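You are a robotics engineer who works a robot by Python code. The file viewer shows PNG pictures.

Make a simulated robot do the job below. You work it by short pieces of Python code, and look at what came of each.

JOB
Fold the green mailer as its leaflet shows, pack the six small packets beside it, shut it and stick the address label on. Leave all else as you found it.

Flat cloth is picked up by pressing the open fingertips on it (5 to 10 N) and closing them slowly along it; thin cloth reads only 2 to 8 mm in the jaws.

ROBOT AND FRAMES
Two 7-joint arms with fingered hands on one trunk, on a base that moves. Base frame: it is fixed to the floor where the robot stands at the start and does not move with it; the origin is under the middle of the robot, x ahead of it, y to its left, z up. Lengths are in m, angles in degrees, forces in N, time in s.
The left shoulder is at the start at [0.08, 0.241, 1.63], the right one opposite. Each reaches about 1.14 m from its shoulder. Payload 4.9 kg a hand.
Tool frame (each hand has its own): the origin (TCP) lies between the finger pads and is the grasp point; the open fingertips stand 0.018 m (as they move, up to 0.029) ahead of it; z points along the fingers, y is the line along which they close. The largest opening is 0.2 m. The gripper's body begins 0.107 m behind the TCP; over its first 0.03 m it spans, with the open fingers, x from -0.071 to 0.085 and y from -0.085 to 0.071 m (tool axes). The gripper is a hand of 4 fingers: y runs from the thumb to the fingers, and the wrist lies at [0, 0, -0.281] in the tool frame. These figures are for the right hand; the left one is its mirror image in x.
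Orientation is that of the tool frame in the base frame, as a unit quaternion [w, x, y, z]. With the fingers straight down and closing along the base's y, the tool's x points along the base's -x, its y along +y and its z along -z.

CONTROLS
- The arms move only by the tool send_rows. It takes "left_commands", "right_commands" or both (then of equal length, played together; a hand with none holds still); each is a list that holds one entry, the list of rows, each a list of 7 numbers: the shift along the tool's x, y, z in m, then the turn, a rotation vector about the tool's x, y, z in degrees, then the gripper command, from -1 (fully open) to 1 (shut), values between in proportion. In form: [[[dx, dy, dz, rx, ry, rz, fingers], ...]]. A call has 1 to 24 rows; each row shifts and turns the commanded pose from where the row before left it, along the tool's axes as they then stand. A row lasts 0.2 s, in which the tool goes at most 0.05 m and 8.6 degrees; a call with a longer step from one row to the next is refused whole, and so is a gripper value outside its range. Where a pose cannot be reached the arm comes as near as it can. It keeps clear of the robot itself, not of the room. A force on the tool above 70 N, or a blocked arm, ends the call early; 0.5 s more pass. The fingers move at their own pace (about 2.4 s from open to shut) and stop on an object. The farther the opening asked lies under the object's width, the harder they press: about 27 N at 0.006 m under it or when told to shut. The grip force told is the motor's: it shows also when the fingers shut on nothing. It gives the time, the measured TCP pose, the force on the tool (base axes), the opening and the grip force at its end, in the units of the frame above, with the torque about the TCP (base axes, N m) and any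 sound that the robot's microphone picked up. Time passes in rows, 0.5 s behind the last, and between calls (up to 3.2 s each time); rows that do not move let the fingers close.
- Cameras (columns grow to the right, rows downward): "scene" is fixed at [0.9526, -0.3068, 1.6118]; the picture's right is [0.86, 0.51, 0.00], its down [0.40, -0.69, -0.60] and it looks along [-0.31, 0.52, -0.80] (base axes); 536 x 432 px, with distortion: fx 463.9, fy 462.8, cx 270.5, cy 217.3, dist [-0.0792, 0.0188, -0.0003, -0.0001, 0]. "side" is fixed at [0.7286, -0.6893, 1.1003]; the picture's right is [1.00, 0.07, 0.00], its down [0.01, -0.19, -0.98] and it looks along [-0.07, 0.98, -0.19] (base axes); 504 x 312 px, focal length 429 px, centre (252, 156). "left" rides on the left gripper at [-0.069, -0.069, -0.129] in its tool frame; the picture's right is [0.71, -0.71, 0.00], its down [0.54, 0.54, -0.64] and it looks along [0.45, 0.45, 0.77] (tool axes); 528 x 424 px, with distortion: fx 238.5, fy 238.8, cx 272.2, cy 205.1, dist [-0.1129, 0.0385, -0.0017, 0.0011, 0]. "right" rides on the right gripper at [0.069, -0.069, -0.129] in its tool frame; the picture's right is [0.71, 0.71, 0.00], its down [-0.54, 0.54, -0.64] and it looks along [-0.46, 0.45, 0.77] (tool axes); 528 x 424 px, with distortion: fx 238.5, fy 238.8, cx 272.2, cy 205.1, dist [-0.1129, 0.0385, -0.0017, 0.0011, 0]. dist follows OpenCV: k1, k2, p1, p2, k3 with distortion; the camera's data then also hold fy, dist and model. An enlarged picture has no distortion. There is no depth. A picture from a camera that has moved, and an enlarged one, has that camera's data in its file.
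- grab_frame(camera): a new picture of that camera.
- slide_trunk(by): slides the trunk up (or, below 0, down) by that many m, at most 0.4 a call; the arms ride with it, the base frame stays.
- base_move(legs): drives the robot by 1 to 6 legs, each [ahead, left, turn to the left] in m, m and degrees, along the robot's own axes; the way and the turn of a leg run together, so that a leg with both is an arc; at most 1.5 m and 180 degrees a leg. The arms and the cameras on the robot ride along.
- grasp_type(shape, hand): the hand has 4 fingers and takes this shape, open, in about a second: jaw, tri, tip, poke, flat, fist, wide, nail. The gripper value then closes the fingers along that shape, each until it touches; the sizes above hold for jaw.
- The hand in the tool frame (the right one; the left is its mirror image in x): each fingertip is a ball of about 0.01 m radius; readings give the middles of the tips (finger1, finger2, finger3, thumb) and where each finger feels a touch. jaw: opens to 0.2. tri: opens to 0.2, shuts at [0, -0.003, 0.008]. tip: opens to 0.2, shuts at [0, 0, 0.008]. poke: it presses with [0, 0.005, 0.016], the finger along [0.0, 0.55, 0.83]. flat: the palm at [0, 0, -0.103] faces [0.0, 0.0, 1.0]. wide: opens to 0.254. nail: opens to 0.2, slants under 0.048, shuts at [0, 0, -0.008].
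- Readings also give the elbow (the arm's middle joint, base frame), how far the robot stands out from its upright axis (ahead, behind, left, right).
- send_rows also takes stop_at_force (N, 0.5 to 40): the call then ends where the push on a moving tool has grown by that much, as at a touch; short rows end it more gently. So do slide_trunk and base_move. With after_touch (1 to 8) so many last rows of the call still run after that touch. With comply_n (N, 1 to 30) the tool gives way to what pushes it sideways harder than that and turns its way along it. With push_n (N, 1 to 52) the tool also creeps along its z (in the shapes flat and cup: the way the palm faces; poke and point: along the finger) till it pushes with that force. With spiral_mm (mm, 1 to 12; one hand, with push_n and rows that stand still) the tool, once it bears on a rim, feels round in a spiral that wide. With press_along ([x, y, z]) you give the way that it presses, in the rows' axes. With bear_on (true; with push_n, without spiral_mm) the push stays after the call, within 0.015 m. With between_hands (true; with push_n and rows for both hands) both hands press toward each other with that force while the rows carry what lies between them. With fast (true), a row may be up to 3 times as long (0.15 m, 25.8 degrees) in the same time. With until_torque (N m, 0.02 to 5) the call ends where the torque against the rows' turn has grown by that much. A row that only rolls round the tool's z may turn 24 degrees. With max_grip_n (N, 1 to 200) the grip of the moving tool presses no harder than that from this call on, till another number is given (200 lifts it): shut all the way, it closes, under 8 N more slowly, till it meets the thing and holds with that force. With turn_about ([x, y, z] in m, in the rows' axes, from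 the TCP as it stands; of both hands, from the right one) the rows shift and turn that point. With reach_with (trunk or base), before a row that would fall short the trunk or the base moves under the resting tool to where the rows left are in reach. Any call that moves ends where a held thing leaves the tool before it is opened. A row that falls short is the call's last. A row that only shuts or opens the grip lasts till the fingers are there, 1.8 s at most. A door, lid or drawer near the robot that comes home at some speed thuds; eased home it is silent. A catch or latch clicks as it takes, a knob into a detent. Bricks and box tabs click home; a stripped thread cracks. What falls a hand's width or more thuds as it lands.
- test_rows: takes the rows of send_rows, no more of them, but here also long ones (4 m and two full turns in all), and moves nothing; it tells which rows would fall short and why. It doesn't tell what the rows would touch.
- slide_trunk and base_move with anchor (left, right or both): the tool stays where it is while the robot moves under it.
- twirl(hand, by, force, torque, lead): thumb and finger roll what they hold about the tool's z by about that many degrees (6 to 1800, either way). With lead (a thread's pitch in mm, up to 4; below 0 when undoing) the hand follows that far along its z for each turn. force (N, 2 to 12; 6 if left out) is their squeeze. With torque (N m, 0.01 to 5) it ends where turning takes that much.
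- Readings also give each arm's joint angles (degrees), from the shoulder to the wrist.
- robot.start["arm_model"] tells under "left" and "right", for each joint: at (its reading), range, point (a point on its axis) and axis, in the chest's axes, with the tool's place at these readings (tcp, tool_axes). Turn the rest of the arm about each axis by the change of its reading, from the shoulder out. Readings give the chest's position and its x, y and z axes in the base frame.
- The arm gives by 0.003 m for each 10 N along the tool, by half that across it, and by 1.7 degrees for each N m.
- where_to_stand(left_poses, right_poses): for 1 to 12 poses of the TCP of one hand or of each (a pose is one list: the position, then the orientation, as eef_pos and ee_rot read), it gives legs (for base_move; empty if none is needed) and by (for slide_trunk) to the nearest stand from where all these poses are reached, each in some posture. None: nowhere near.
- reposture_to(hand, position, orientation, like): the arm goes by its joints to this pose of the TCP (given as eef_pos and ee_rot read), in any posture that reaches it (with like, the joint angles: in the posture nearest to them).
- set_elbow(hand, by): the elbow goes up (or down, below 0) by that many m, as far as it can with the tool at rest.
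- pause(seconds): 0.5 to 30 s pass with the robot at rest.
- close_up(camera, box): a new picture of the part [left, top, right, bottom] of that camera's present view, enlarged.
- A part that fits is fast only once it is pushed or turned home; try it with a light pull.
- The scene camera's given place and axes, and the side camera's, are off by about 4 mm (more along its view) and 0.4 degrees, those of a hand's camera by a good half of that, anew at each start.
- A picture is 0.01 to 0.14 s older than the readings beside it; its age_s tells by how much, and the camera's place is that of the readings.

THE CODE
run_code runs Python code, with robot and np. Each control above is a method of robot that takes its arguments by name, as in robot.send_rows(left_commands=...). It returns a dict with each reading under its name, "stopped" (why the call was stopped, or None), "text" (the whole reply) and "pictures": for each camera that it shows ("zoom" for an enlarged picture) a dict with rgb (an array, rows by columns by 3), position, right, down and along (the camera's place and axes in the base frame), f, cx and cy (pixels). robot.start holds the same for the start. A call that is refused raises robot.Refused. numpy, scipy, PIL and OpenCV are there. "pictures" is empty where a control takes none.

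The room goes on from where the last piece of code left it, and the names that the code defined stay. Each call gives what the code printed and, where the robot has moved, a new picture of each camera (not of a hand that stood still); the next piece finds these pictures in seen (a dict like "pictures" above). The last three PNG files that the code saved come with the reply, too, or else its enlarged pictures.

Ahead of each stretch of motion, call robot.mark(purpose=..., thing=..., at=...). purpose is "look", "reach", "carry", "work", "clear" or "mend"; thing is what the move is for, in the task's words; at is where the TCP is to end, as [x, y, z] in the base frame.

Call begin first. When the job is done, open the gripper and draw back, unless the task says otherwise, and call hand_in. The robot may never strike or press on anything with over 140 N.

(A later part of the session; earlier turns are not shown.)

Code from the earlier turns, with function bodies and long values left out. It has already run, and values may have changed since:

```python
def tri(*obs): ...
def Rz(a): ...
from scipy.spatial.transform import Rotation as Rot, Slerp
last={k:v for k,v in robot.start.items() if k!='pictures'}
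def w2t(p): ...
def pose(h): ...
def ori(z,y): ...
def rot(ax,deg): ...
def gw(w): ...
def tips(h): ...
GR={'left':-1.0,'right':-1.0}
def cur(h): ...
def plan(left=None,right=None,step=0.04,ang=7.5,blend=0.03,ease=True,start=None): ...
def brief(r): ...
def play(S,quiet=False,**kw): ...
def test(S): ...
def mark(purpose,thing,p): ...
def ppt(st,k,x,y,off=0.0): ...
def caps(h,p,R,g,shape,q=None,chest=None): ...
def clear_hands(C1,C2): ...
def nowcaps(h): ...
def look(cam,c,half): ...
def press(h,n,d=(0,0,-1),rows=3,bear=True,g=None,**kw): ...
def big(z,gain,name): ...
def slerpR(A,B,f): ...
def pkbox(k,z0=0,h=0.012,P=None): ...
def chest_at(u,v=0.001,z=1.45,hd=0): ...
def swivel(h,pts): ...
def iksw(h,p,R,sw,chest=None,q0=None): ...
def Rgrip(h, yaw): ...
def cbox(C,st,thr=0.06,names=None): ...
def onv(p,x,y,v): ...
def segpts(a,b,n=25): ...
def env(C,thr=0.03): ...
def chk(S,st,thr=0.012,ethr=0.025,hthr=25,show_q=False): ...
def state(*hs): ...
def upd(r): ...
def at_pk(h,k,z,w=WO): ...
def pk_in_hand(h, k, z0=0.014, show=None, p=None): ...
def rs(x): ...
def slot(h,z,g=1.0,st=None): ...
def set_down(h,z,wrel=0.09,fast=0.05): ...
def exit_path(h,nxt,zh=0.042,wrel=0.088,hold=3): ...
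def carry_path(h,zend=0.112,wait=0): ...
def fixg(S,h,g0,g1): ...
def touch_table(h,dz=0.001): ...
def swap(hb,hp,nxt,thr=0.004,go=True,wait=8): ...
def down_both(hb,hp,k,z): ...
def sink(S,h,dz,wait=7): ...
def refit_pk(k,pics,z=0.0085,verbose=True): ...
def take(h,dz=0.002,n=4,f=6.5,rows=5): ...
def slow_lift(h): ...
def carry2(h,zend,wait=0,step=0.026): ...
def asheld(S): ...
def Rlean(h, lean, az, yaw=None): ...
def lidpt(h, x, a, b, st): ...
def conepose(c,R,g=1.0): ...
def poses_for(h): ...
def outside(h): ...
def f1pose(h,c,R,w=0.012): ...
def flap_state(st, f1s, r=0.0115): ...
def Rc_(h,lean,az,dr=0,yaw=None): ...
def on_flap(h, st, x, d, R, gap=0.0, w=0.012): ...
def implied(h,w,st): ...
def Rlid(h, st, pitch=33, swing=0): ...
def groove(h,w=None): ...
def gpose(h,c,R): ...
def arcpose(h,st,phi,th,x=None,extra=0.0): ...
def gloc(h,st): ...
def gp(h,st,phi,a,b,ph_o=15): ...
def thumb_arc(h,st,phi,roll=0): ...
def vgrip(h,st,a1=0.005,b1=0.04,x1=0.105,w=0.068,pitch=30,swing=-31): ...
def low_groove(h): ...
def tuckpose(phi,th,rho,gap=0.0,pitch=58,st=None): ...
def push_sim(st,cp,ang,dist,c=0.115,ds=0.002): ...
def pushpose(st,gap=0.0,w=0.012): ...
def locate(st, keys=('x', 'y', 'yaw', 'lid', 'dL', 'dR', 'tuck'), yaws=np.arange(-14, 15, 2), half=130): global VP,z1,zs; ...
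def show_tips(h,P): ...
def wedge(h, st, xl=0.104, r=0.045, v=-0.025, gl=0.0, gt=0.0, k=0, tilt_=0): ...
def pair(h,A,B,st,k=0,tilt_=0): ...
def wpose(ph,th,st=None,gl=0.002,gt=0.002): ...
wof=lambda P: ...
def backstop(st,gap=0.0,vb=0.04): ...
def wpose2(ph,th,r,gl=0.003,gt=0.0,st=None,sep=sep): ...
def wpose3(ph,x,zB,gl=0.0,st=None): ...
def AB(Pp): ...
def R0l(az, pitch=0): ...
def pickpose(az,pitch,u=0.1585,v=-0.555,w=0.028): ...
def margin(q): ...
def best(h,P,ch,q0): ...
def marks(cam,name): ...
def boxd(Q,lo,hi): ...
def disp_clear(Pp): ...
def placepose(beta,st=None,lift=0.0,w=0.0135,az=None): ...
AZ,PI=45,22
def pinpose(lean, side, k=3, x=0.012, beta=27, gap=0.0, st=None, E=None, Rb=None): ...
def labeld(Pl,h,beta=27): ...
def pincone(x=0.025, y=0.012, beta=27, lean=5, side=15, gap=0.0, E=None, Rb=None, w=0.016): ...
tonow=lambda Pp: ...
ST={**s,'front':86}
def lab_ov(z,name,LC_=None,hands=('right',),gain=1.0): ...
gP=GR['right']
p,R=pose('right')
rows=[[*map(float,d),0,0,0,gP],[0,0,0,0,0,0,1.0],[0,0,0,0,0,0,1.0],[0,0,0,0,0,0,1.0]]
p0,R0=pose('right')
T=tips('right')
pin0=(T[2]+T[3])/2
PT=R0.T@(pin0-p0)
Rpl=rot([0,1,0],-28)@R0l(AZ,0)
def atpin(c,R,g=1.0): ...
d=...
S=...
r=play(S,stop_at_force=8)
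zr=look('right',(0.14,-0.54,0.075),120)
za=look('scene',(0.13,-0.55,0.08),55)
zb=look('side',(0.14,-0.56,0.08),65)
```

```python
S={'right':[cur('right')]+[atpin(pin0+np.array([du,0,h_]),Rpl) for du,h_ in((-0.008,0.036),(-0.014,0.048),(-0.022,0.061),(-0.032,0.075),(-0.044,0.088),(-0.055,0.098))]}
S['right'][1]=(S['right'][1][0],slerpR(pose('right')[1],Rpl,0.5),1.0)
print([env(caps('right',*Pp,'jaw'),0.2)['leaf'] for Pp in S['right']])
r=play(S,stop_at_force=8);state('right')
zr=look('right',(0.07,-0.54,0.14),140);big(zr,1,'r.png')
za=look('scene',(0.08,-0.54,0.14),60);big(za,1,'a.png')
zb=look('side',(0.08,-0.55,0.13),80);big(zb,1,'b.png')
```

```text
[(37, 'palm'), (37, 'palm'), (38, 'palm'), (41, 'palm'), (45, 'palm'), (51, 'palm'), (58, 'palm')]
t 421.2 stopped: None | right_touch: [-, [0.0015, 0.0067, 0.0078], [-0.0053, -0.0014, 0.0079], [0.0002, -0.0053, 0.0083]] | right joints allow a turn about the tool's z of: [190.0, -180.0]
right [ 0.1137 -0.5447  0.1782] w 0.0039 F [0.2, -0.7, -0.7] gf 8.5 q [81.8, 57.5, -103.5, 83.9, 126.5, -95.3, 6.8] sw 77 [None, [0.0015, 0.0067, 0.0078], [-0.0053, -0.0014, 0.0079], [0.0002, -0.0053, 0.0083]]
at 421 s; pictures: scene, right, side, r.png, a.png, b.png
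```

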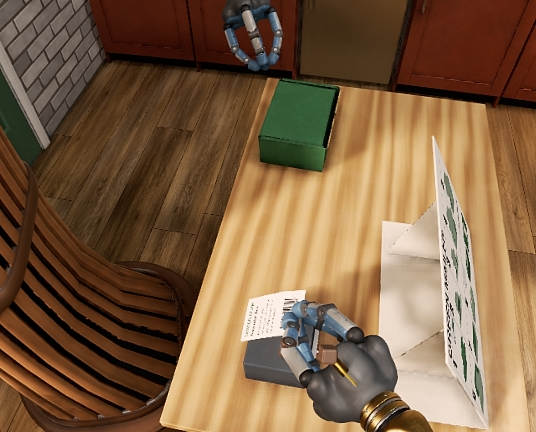

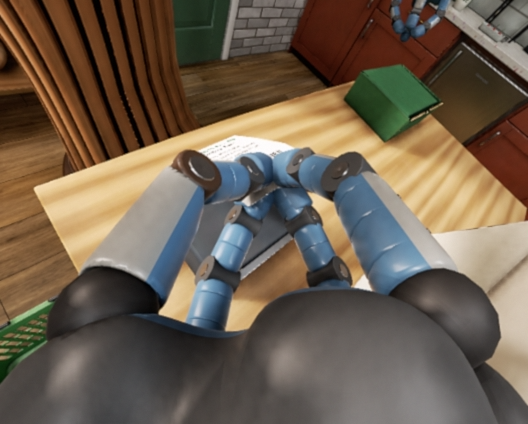

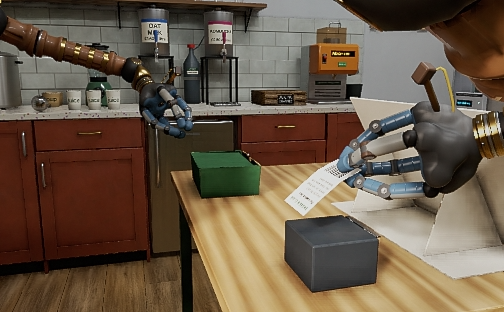

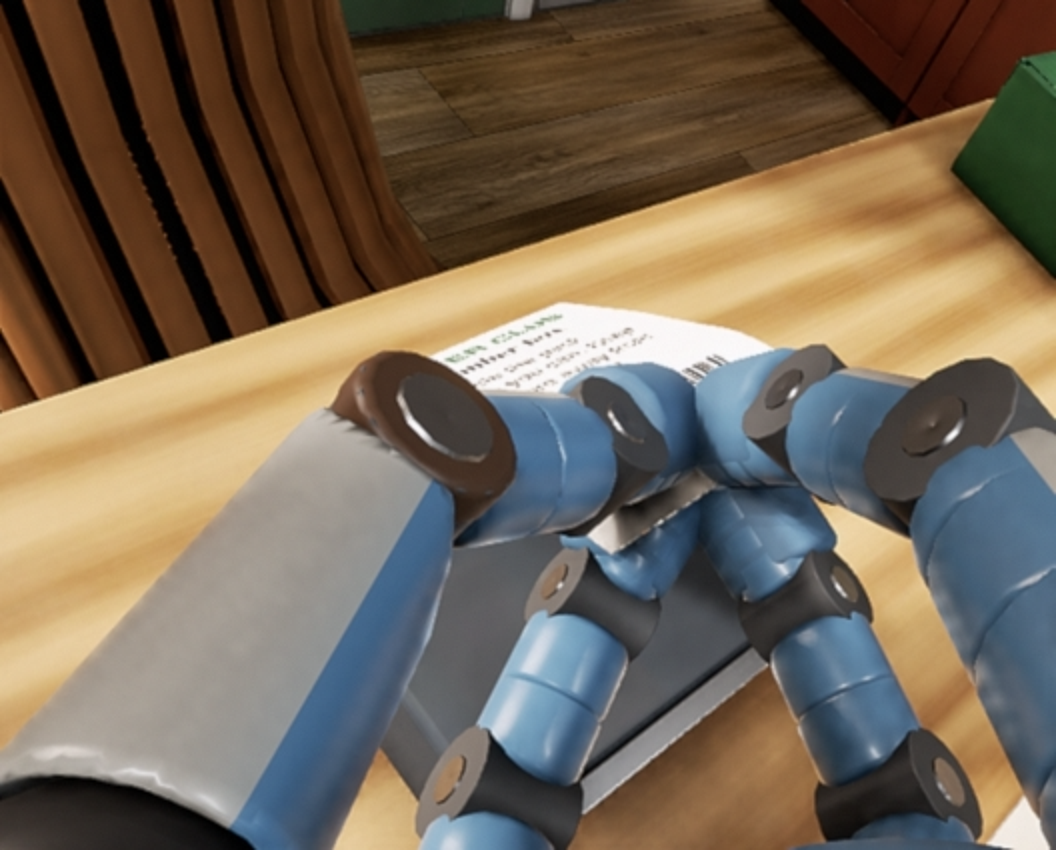

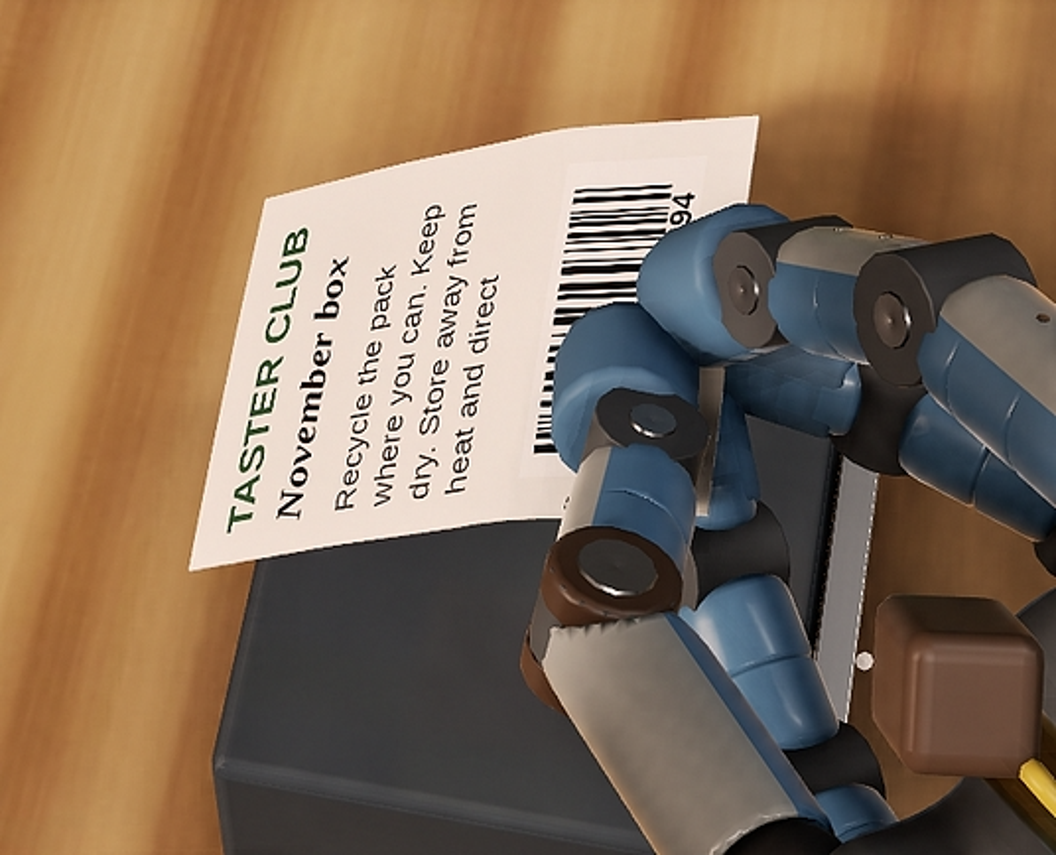

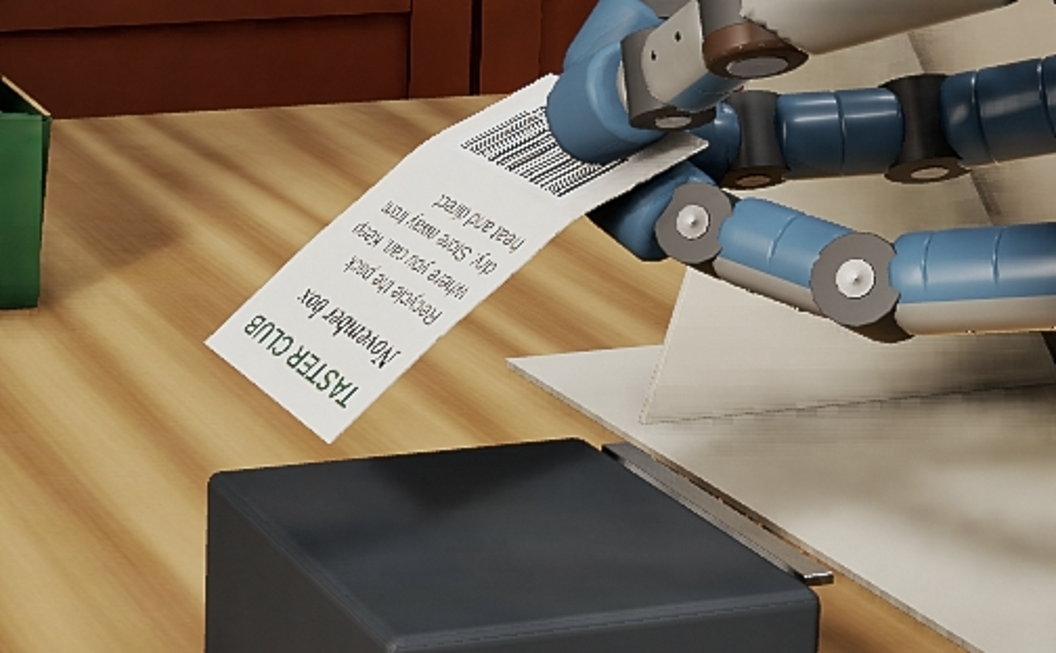

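```python
ka=za['rgb'].shape[1]/1056;kb=zb['rgb'].shape[1]/1056
pts={'backL':((266,198),(204,343)),'backR':((189,571),(329,443)),'frontL':((759,116),(553,73)),'frontR':((707,516),(708,145)),'kinkL':((562,129),(407,153))}
LH={}
for k,(a,b) in pts.items():
    X,e=tri((za,a[0]*ka-0.5,a[1]*ka-0.5),(zb,b[0]*kb-0.5,b[1]*kb-0.5));LH[k]=w2t(X);print(k,LH[k].round(4),e)
T=tips('right');pin=(T[2]+T[3])/2;print('pin',pin.round(4))
for k in LH:print(k,(LH[k]-pin).round(4))
d=LH['backL']-LH['backR'];print(np.linalg.norm(d),np.degrees(np.arctan2(-d[0],d[1])),np.degrees(np.arcsin(d[2]/np.linalg.norm(d))))
d=LH['frontL']-LH['frontR'];print(np.linalg.norm(d),np.degrees(np.arctan2(-d[0],d[1])),np.degrees(np.arcsin(d[2]/np.linalg.norm(d))))
```

```text
backL [ 0.0188 -0.4917  0.1155] [0.0007, 0.0007]
backR [ 0.0208 -0.5681  0.1139] [0.0008, 0.0008]
frontL [ 0.1127 -0.4914  0.1798] [0.0011, 0.0011]
frontR [ 0.1142 -0.5668  0.177 ] [0.0007, 0.0007]
kinkL [ 0.0754 -0.489   0.16  ] [0.0005, 0.0005]
pin [ 0.104  -0.5441  0.1735]
backL [-0.0852  0.0524 -0.058 ]
backR [-0.0832 -0.0241 -0.0596]
frontL [0.0086 0.0527 0.0063]
frontR [ 0.0102 -0.0228  0.0035]
kinkL [-0.0286  0.0551 -0.0135]
0.07650881507876418 1.4940916987762332 1.149518399926919
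0.0755240860892493 1.1986857411890581 2.1188667980324283
at 421 s; pictures: none, as the robot has not moved
```

```python
p1,R1=pose('right');PT=R1.T@(pin-p1)
Rc=Rz(np.radians(ST['yaw']-1.4))@rot([1,0,0],-1.3)
Rh=Rc@R1;off=Rc@((LH['backL']+LH['backR'])/2-pin)
E=ppt(ST,'lid',-0.156-0.018,0.021,-0.002);print(E,off)
PH=atpin(E-off+np.array([0,0,0.018]),Rh)
WR=[atpin((0.02,-0.47,0.19),slerpR(R1,Rh,0.2)),atpin((0.012,-0.08,0.19),Rh),PH]
Pl=pincone(x=0.022,y=0.016,beta=0,lean=10,side=20,w=0.016);Pl=(Pl[0],Pl[1],GR['left'])
LHov=(Pl[0]+np.array([-0.028,0.012,0.05]),Pl[1],Pl[2])
S=plan(right=WR,left=[LHov],blend=0.04,step=0.036)
print(len(S['right']));chk(S,ST,thr=0.03,ethr=0.045,hthr=45);test(S)
eu=Rz(np.radians(ST['yaw']))[:,0];ev=Rz(np.radians(ST['yaw']))[:,1]
for hgt in(0.047,0.044,0.041):
    c=E-off;c=c+eu*(0.087-(c-E)@eu);c[2]=E[2]+hgt;Pp=atpin(c,Rh);C=caps('right',Pp[0],Pp[1],gw(0.004),'jaw');cb=cbox(C,ST,0.03);print(hgt,{k:cb[k] for k in sorted(cb,key=cb.get)[:3]},clear_hands(caps('left',*Pl,'jaw'),C),env(C,0.1))
```

```text
[-0.0319  0.0784  0.0821] [-0.0831  0.0186 -0.0591]
20
17 ('right', {'leaf': (41, 'fore')})
18 ('right', {'leaf': (35, 'fore')})
19 ('left', 'q', [72, 91, -123, 112, 100, -45, 140], 'sw', 112) ('right', {'leaf': (37, 'fore')}) ('right', 'q', [11, 49, -78, 60, 121, -58, 26], 'sw', 58)
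every row is in reach
left fingertips at the last pose, as now bent (base frame): [[0.486, 0.534, 0.923], [0.463, 0.527, 0.919], [0.469, 0.505, 0.927], [0.492, 0.512, 0.932]]
right fingertips at the last pose, as now bent (base frame): [[0.587, 0.534, 0.951], [0.595, 0.536, 0.937], [0.588, 0.523, 0.933], [0.582, 0.52, 0.946]]
0.047 {'f3p:lid': 10, 'f3m:lid': 12, 'f3p:tuck': 13} (20, 'thp/thm') {'leaf': (43, 'wball')}
0.044 {'f3p:lid': 7, 'f3m:lid': 9, 'f3p:tuck': 10} (21, 'thp/thm') {'leaf': (44, 'wball')}
0.041 {'f3p:lid': 4, 'f3m:lid': 6, 'f3p:tuck': 8} (22, 'thm/thm') {'leaf': (45, 'wball')}
at 421 s; pictures: scene, side
```

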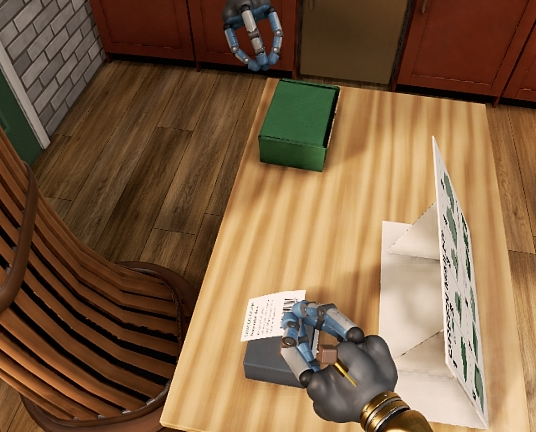

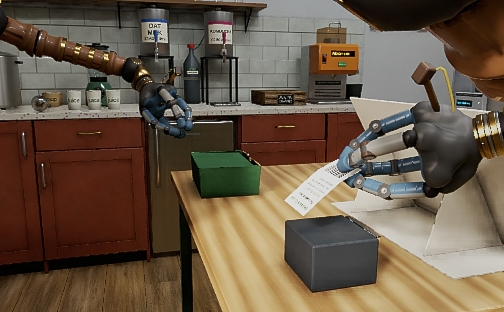

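```python
mark('carry','address label',PH[0])
r=play(S);state()
def target(st=None):
    st=st or ST;return np.array([ppt(st,'lid',-0.156-x,0.021+y,-0.002) for x,y in((0.018,0.038),(0.132,0.038),(0.132,-0.038),(0.018,-0.038))])
zl=look('left',(0.0,0.08,0.09),130);lab_ov(zl,'l.png',target(),hands=())
za=look('scene',(0.02,0.07,0.11),55);lab_ov(za,'a.png',target(),hands=())
zb=look('side',(0.02,0.06,0.11),55);lab_ov(zb,'b.png',target(),hands=())
```

```text
t 426.0 stopped: None | right_touch: [-, [0.0005, 0.0058, 0.0081], [-0.0052, -0.0011, 0.0077], -] | left joints allow a turn about the tool's z of: [310.0, -60.0] | right joints allow a turn about the tool's z of: [160.0, -200.0]
left [-0.0508  0.096   0.1526] w 0.0151 F [1.3, -0.4, 0.2] gf 0.1 q [72.0, 91.1, -122.9, 112.9, 98.2, -44.9, 141.3] sw 112 None
right [0.0619 0.0595 0.1635] w 0.0042 F [1.5, -0.3, 0.1] gf 8.2 q [12.4, 49.0, -78.4, 62.5, 120.8, -56.7, 26.5] sw 58 [None, [0.0005, 0.0058, 0.0081], [-0.0052, -0.0011, 0.0077], None]
at 426 s; pictures: scene, right, left, side, l.png, a.png, b.png
```

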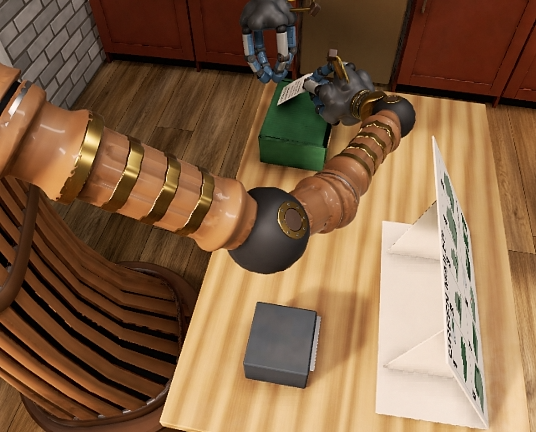

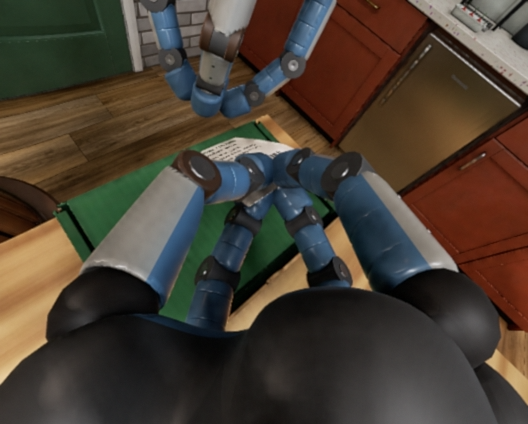

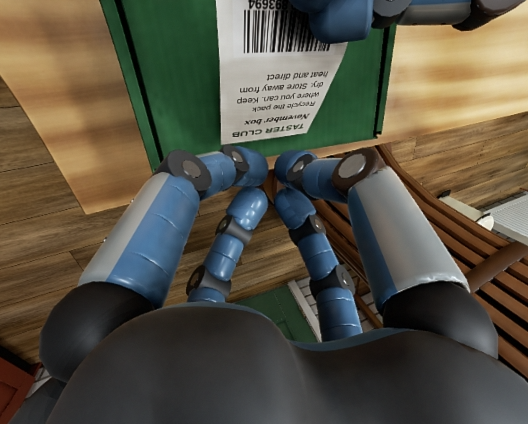

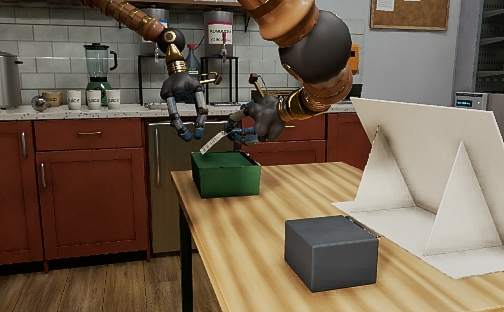

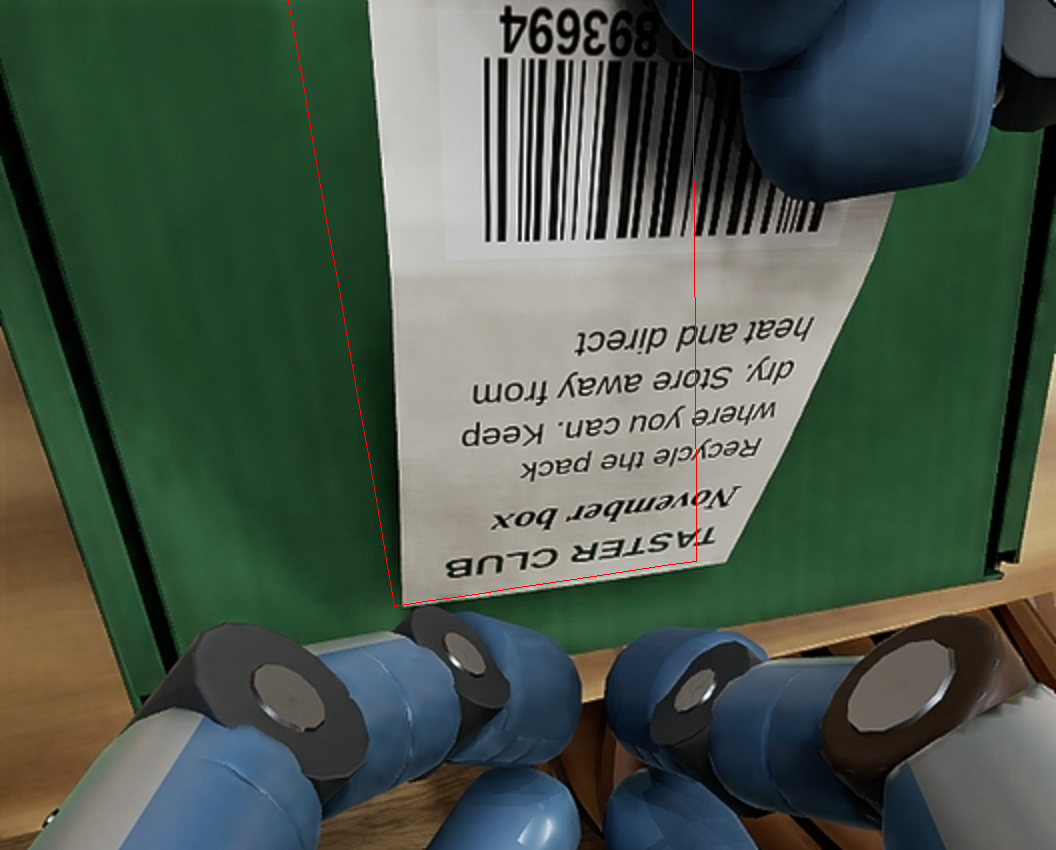

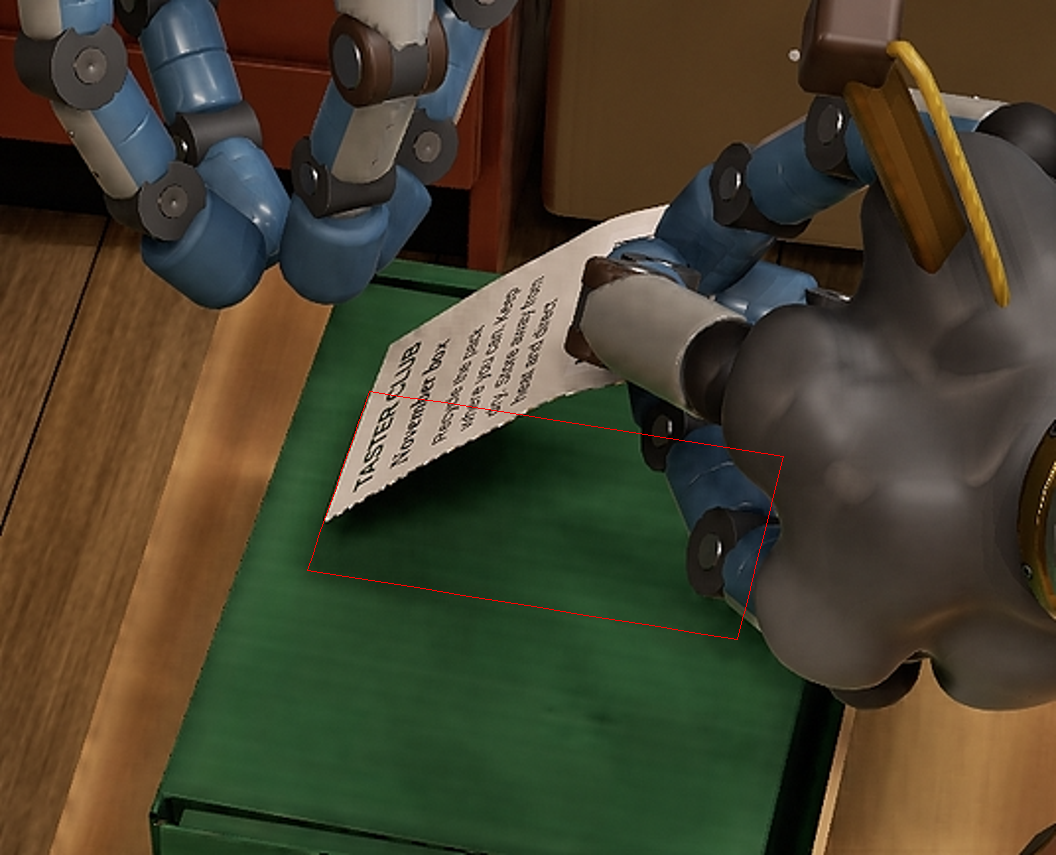

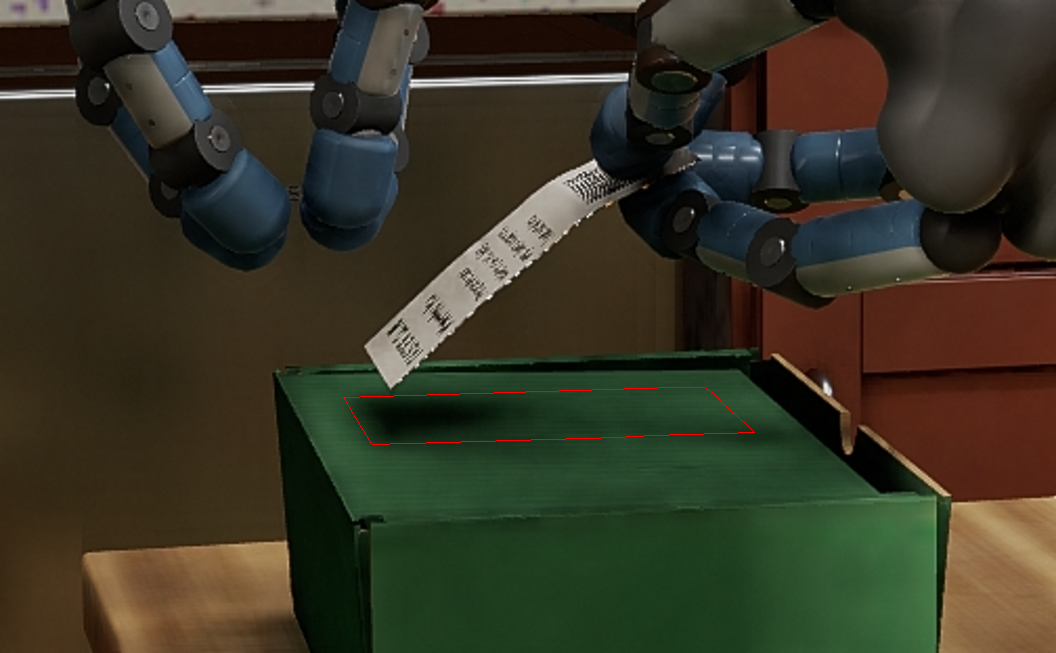

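```python
ka=za['rgb'].shape[1]/1056;kb=zb['rgb'].shape[1]/1056;kl=zl['rgb'].shape[1]/1056
pts={'backL':((390,346),(364,345),(401,605)),'backR':((325,523),(391,389),(727,562))}
LH={}
for k,(a,b,c) in pts.items():
    X,e=tri((za,a[0]*ka-0.5,a[1]*ka-0.5),(zb,b[0]*kb-0.5,b[1]*kb-0.5),(zl,c[0]*kl-0.5,c[1]*kl-0.5));LH[k]=w2t(X);print(k,LH[k].round(4),e)
T=tips('right');pin=(T[2]+T[3])/2;print('pin',pin.round(4))
d=LH['backL']-LH['backR'];print(np.linalg.norm(d),np.degrees(np.arctan2(-d[0],d[1])),np.degrees(np.arcsin(d[2]/np.linalg.norm(d))))
M=(LH['backL']+LH['backR'])/2;print(M-E,M-pin,ST['yaw'])
```

```text
backL [-0.0247  0.1162  0.0984] [0.0004, 0.0011, 0.0011]
backR [-0.0291  0.0401  0.0987] [0.0002, 0.0012, 0.0013]
pin [0.0522 0.0607 0.1588]
0.0761866765328959 -3.2864900603801126 -0.2490934999669467
[ 0.005  -0.0003  0.0164] [-0.0791  0.0175 -0.0602] -2.5639317868784404
at 426 s; pictures: none, as the robot has not moved
```

```python
p1,R1=pose('right');PT=R1.T@(pin-p1);Rh=Rz(np.radians(0.7))@R1
c1=pin+np.array([E[0]-M[0],E[1]-M[1]+0.001,0])
seq=[pin+(c1-pin)*0.5+[0,0,-0.003],c1+[0,0,-0.009],c1+[0,0,-0.0165],c1+eu*0.003+[0,0,-0.023],c1+eu*0.0055+[0,0,-0.029],c1+eu*0.0065+[0,0,-0.0325]]
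SR=[cur('right')]+[atpin(c,Rh) for c in seq]
Lg=(Pl[0]+np.array([-0.006,0,0.02]),Pl[1],Pl[2]);cl=cur('left')
SL=[cl]+[(cl[0]+t*(Lg[0]-cl[0]),slerpR(cl[1],Lg[1],t),Lg[2]) for t in(0.05,0.18,0.38,0.62,0.85,1)]
S={'left':SL,'right':SR};chk(S,ST,thr=0.012,ethr=0.035,hthr=25)
mark('carry','address label',SR[-1][0])
r=play(S);state()
zl=look('left',(0.0,0.08,0.09),130);lab_ov(zl,'l.png',target(),hands=())
za=look('scene',(0.02,0.07,0.10),55);lab_ov(za,'a.png',target(),hands=())
zb=look('side',(0.02,0.06,0.10),55);lab_ov(zb,'b.png',target(),hands=(),gain=1.4)
```

```text
6 ('left', 'q', [68, 88, -124, 108, 97, -44, 142], 'sw', 111) ('right', {'f3p:lid': 9, 'f3m:lid': 11, 'f3p:tuck': 12}) ('right', 'q', [8, 48, -76, 54, 123, -60, 20], 'sw', 58)
t 427.8 stopped: None | right_touch: [-, [0.0003, 0.0063, 0.0078], [-0.005, -0.0003, 0.0087], -] | left joints allow a turn about the tool's z of: [310.0, -30.0] | right joints allow a turn about the tool's z of: [160.0, -190.0]
left [-0.0319  0.0856  0.1235] w 0.0151 F [-0.5, 0.2, -0.3] gf 0.1 q [68.5, 88.6, -124.3, 109.6, 96.6, -43.5, 142.6] sw 112 None
right [0.0638 0.0604 0.132 ] w 0.0042 F [0.9, -0.2, 0.2] gf 8.9 q [9.4, 47.7, -76.2, 56.4, 121.6, -58.8, 21.7] sw 57 [None, [0.0003, 0.0063, 0.0078], [-0.005, -0.0003, 0.0087], None]
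at 428 s; pictures: scene, right, left, side, l.png, a.png, b.png
```

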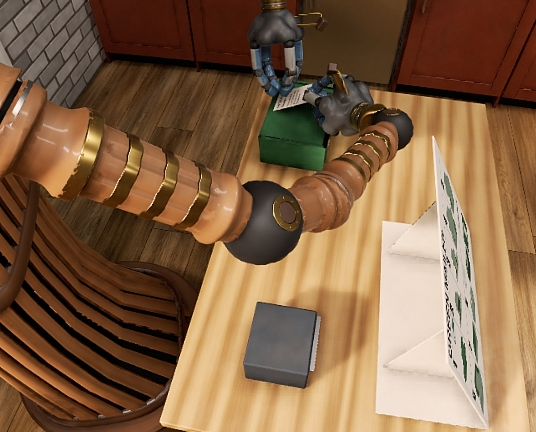

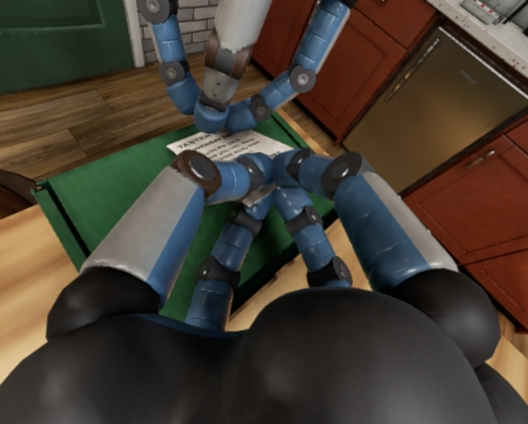

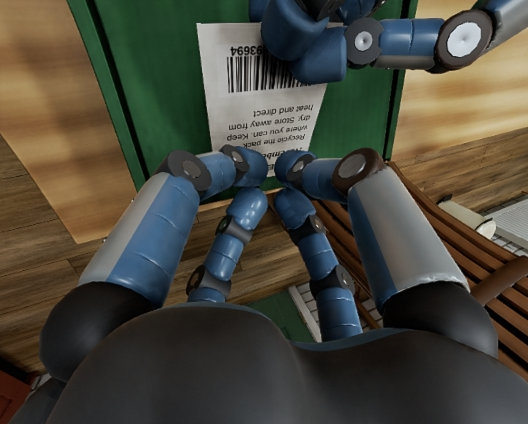

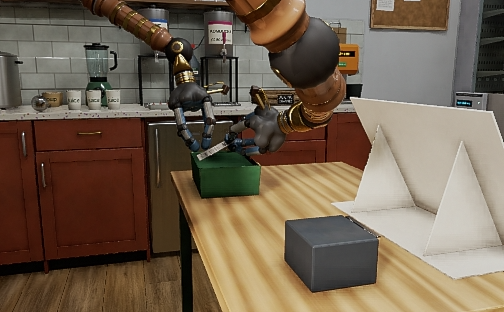

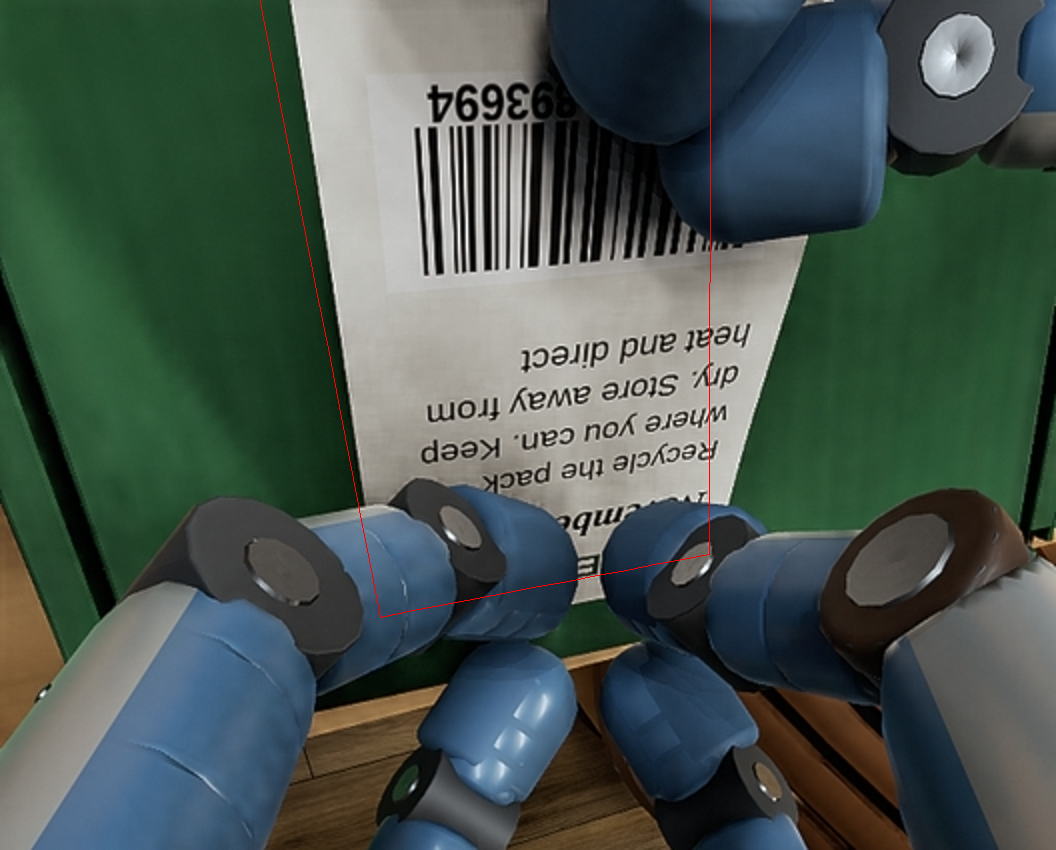

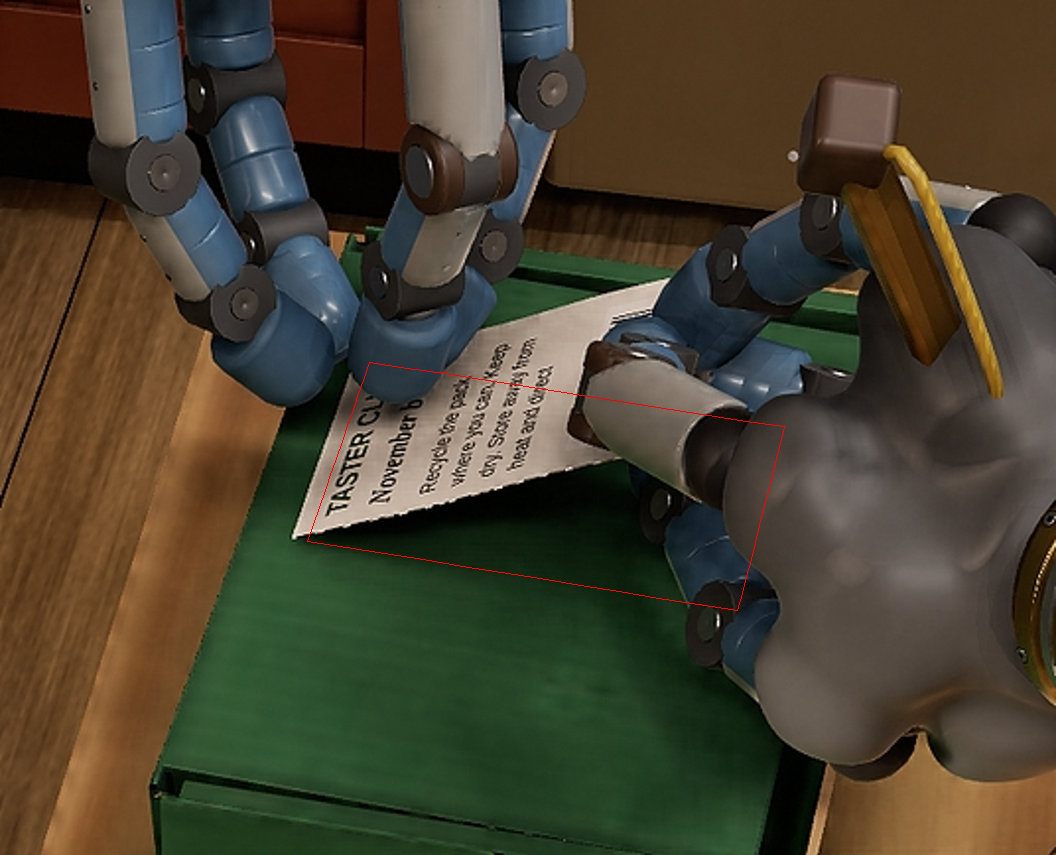

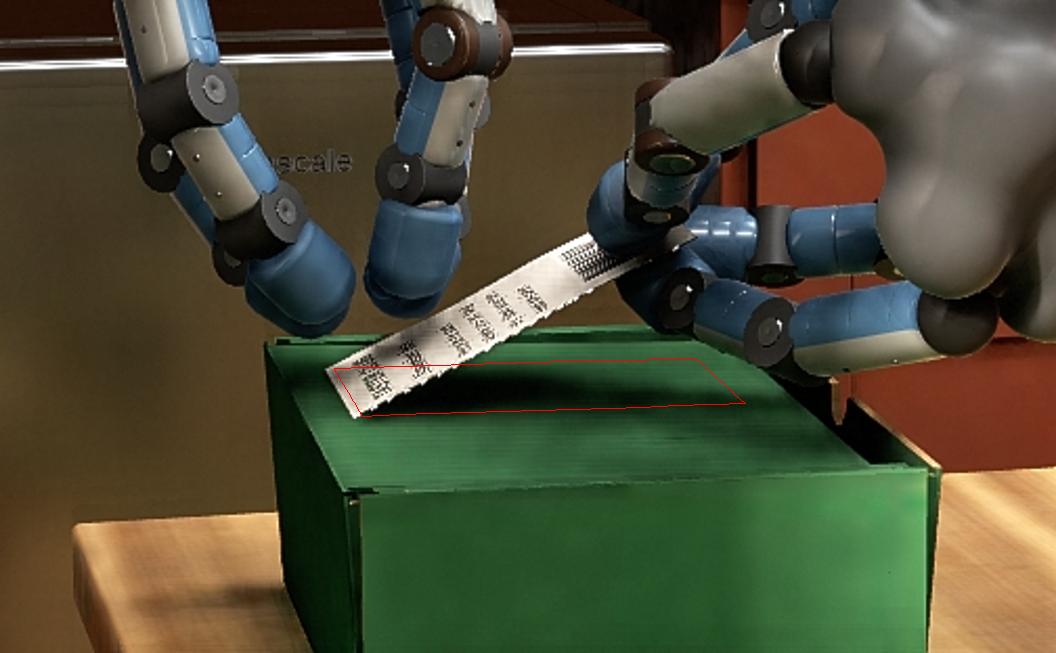

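```python
wl=last['left_gripper_width'];Tl=np.array(last['left_fingertips']);print(Tl)
def lpose(x,y,lean,side,gap=0.0,T_=None,g=None):
    # left hand with its rear-left tip (f2) over the label point (x,y)
    Rb=Rz(np.radians(ST['yaw']));A=ppt(ST,'lid',-0.156-0.018-x,0.021+y,-0.0145-gap);Rh_=Rb@rot([0,1,0],-lean)@rot([1,0,0],-side)
    R=ori(-Rh_[:,2],Rh_[:,0])@rot([0,0,1],225);t=Tl[1] if T_ is None else T_
    return (A-R@t,R,GR['left'] if g is None else g)
PL=lpose(0.009,0.014,19,16,gap=0.001)
C=caps('left',*PL,'jaw');cb=cbox(C,ST,0.02);print(show_tips('left',PL),{k:cb[k] for k in sorted(cb,key=cb.get)[:5]},clear_hands(C,nowcaps('right')))
cl=cur('left');SL=[cl]+[(cl[0]+np.array([a,a,b])*(PL[0]-cl[0]),slerpR(cl[1],PL[1],a),PL[2]) for a,b in((0.35,0.1),(0.75,0.35),(1,0.65),(1,0.9),(1,1))]
chk({'left':SL},ST,thr=0.004,hthr=25);print(PL[0]-cl[0])
```

```text
[[-0.0175  0.0001  0.0086]
 [-0.0004  0.0167  0.0088]
 [ 0.0167  0.0002  0.0081]
 [-0.0002 -0.018   0.0088]]
({'f1': [0.001, 0.092, 0.104], 'f2': [-0.023, 0.093, 0.096], 'f3': [-0.027, 0.069, 0.102], 'th': [-0.003, 0.067, 0.111]}, [-0.1, 0.164, 0.366]) {'f2d:lid': 3, 'f2t:lid': 4, 'f2m:lid': 8, 'f2m:back': 9, 'f2d:back': 10} (17, 'thm/thm')
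2 (21, 'thm/thm')
3 (17, 'thm/thm')
4 (17, 'thm/thm')
5 ('left', {'f2d:lid': 3}) ('left', 'q', [70, 87, -127, 112, 82, -34, 150], 'sw', 112) (17, 'thm/thm')
[ 0.0164 -0.0031 -0.0131]
at 428 s; pictures: none, as the robot has not moved
```

```python
mark('work','address label, far end pressed on the lid',PL[0])
r=play({'left':SL});
r=press('left',6,rows=4,bear=True);state()
zl=look('left',(0.0,0.08,0.09),130);lab_ov(zl,'l.png',target(),hands=())
za=look('scene',(0.02,0.07,0.10),55);lab_ov(za,'a.png',target(),hands=())
zb=look('side',(0.02,0.06,0.10),55);lab_ov(zb,'b.png',target(),hands=(),gain=1.4)
```

```text
t 429.2 stopped: None | right_touch: [-, [0.0004, 0.0056, 0.0078], [-0.0053, -0.0016, 0.0076], -] | left joints allow a turn about the tool's z of: [320.0, -30.0]
t 430.5 stopped: None | left_mean force: [0.14, 0.25, 1.24] | left_still pressing with: 6 | left_touch: [-, [0.0048, 0.0136, 0.018], -, -] | right_mean force: [-0.3, -0.02, 0.01] | right_touch: [-, [-0.0003, 0.0058, 0.0077], [-0.0046, -0.0006, 0.0079], -] | left joints allow a turn about the tool's z of: [320.0, -30.0]
left [-0.0143  0.0817  0.1048] w 0.0152 F [-0.4, 0.3, 3.5] gf 0.1 q [71.9, 84.2, -124.9, 112.7, 78.9, -37.5, 150.6] sw 108 [None, [0.0048, 0.0136, 0.018], None, None]
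right [0.0637 0.0603 0.1317] w 0.0046 F [-0.8, -0.3, -0.2] gf 8.0 q [9.3, 47.8, -76.2, 56.3, 121.7, -58.8, 21.6] sw 57 [None, [-0.0003, 0.0058, 0.0077], [-0.0046, -0.0006, 0.0079], None]
at 431 s; pictures: scene, left, side, l.png, a.png, b.png
```

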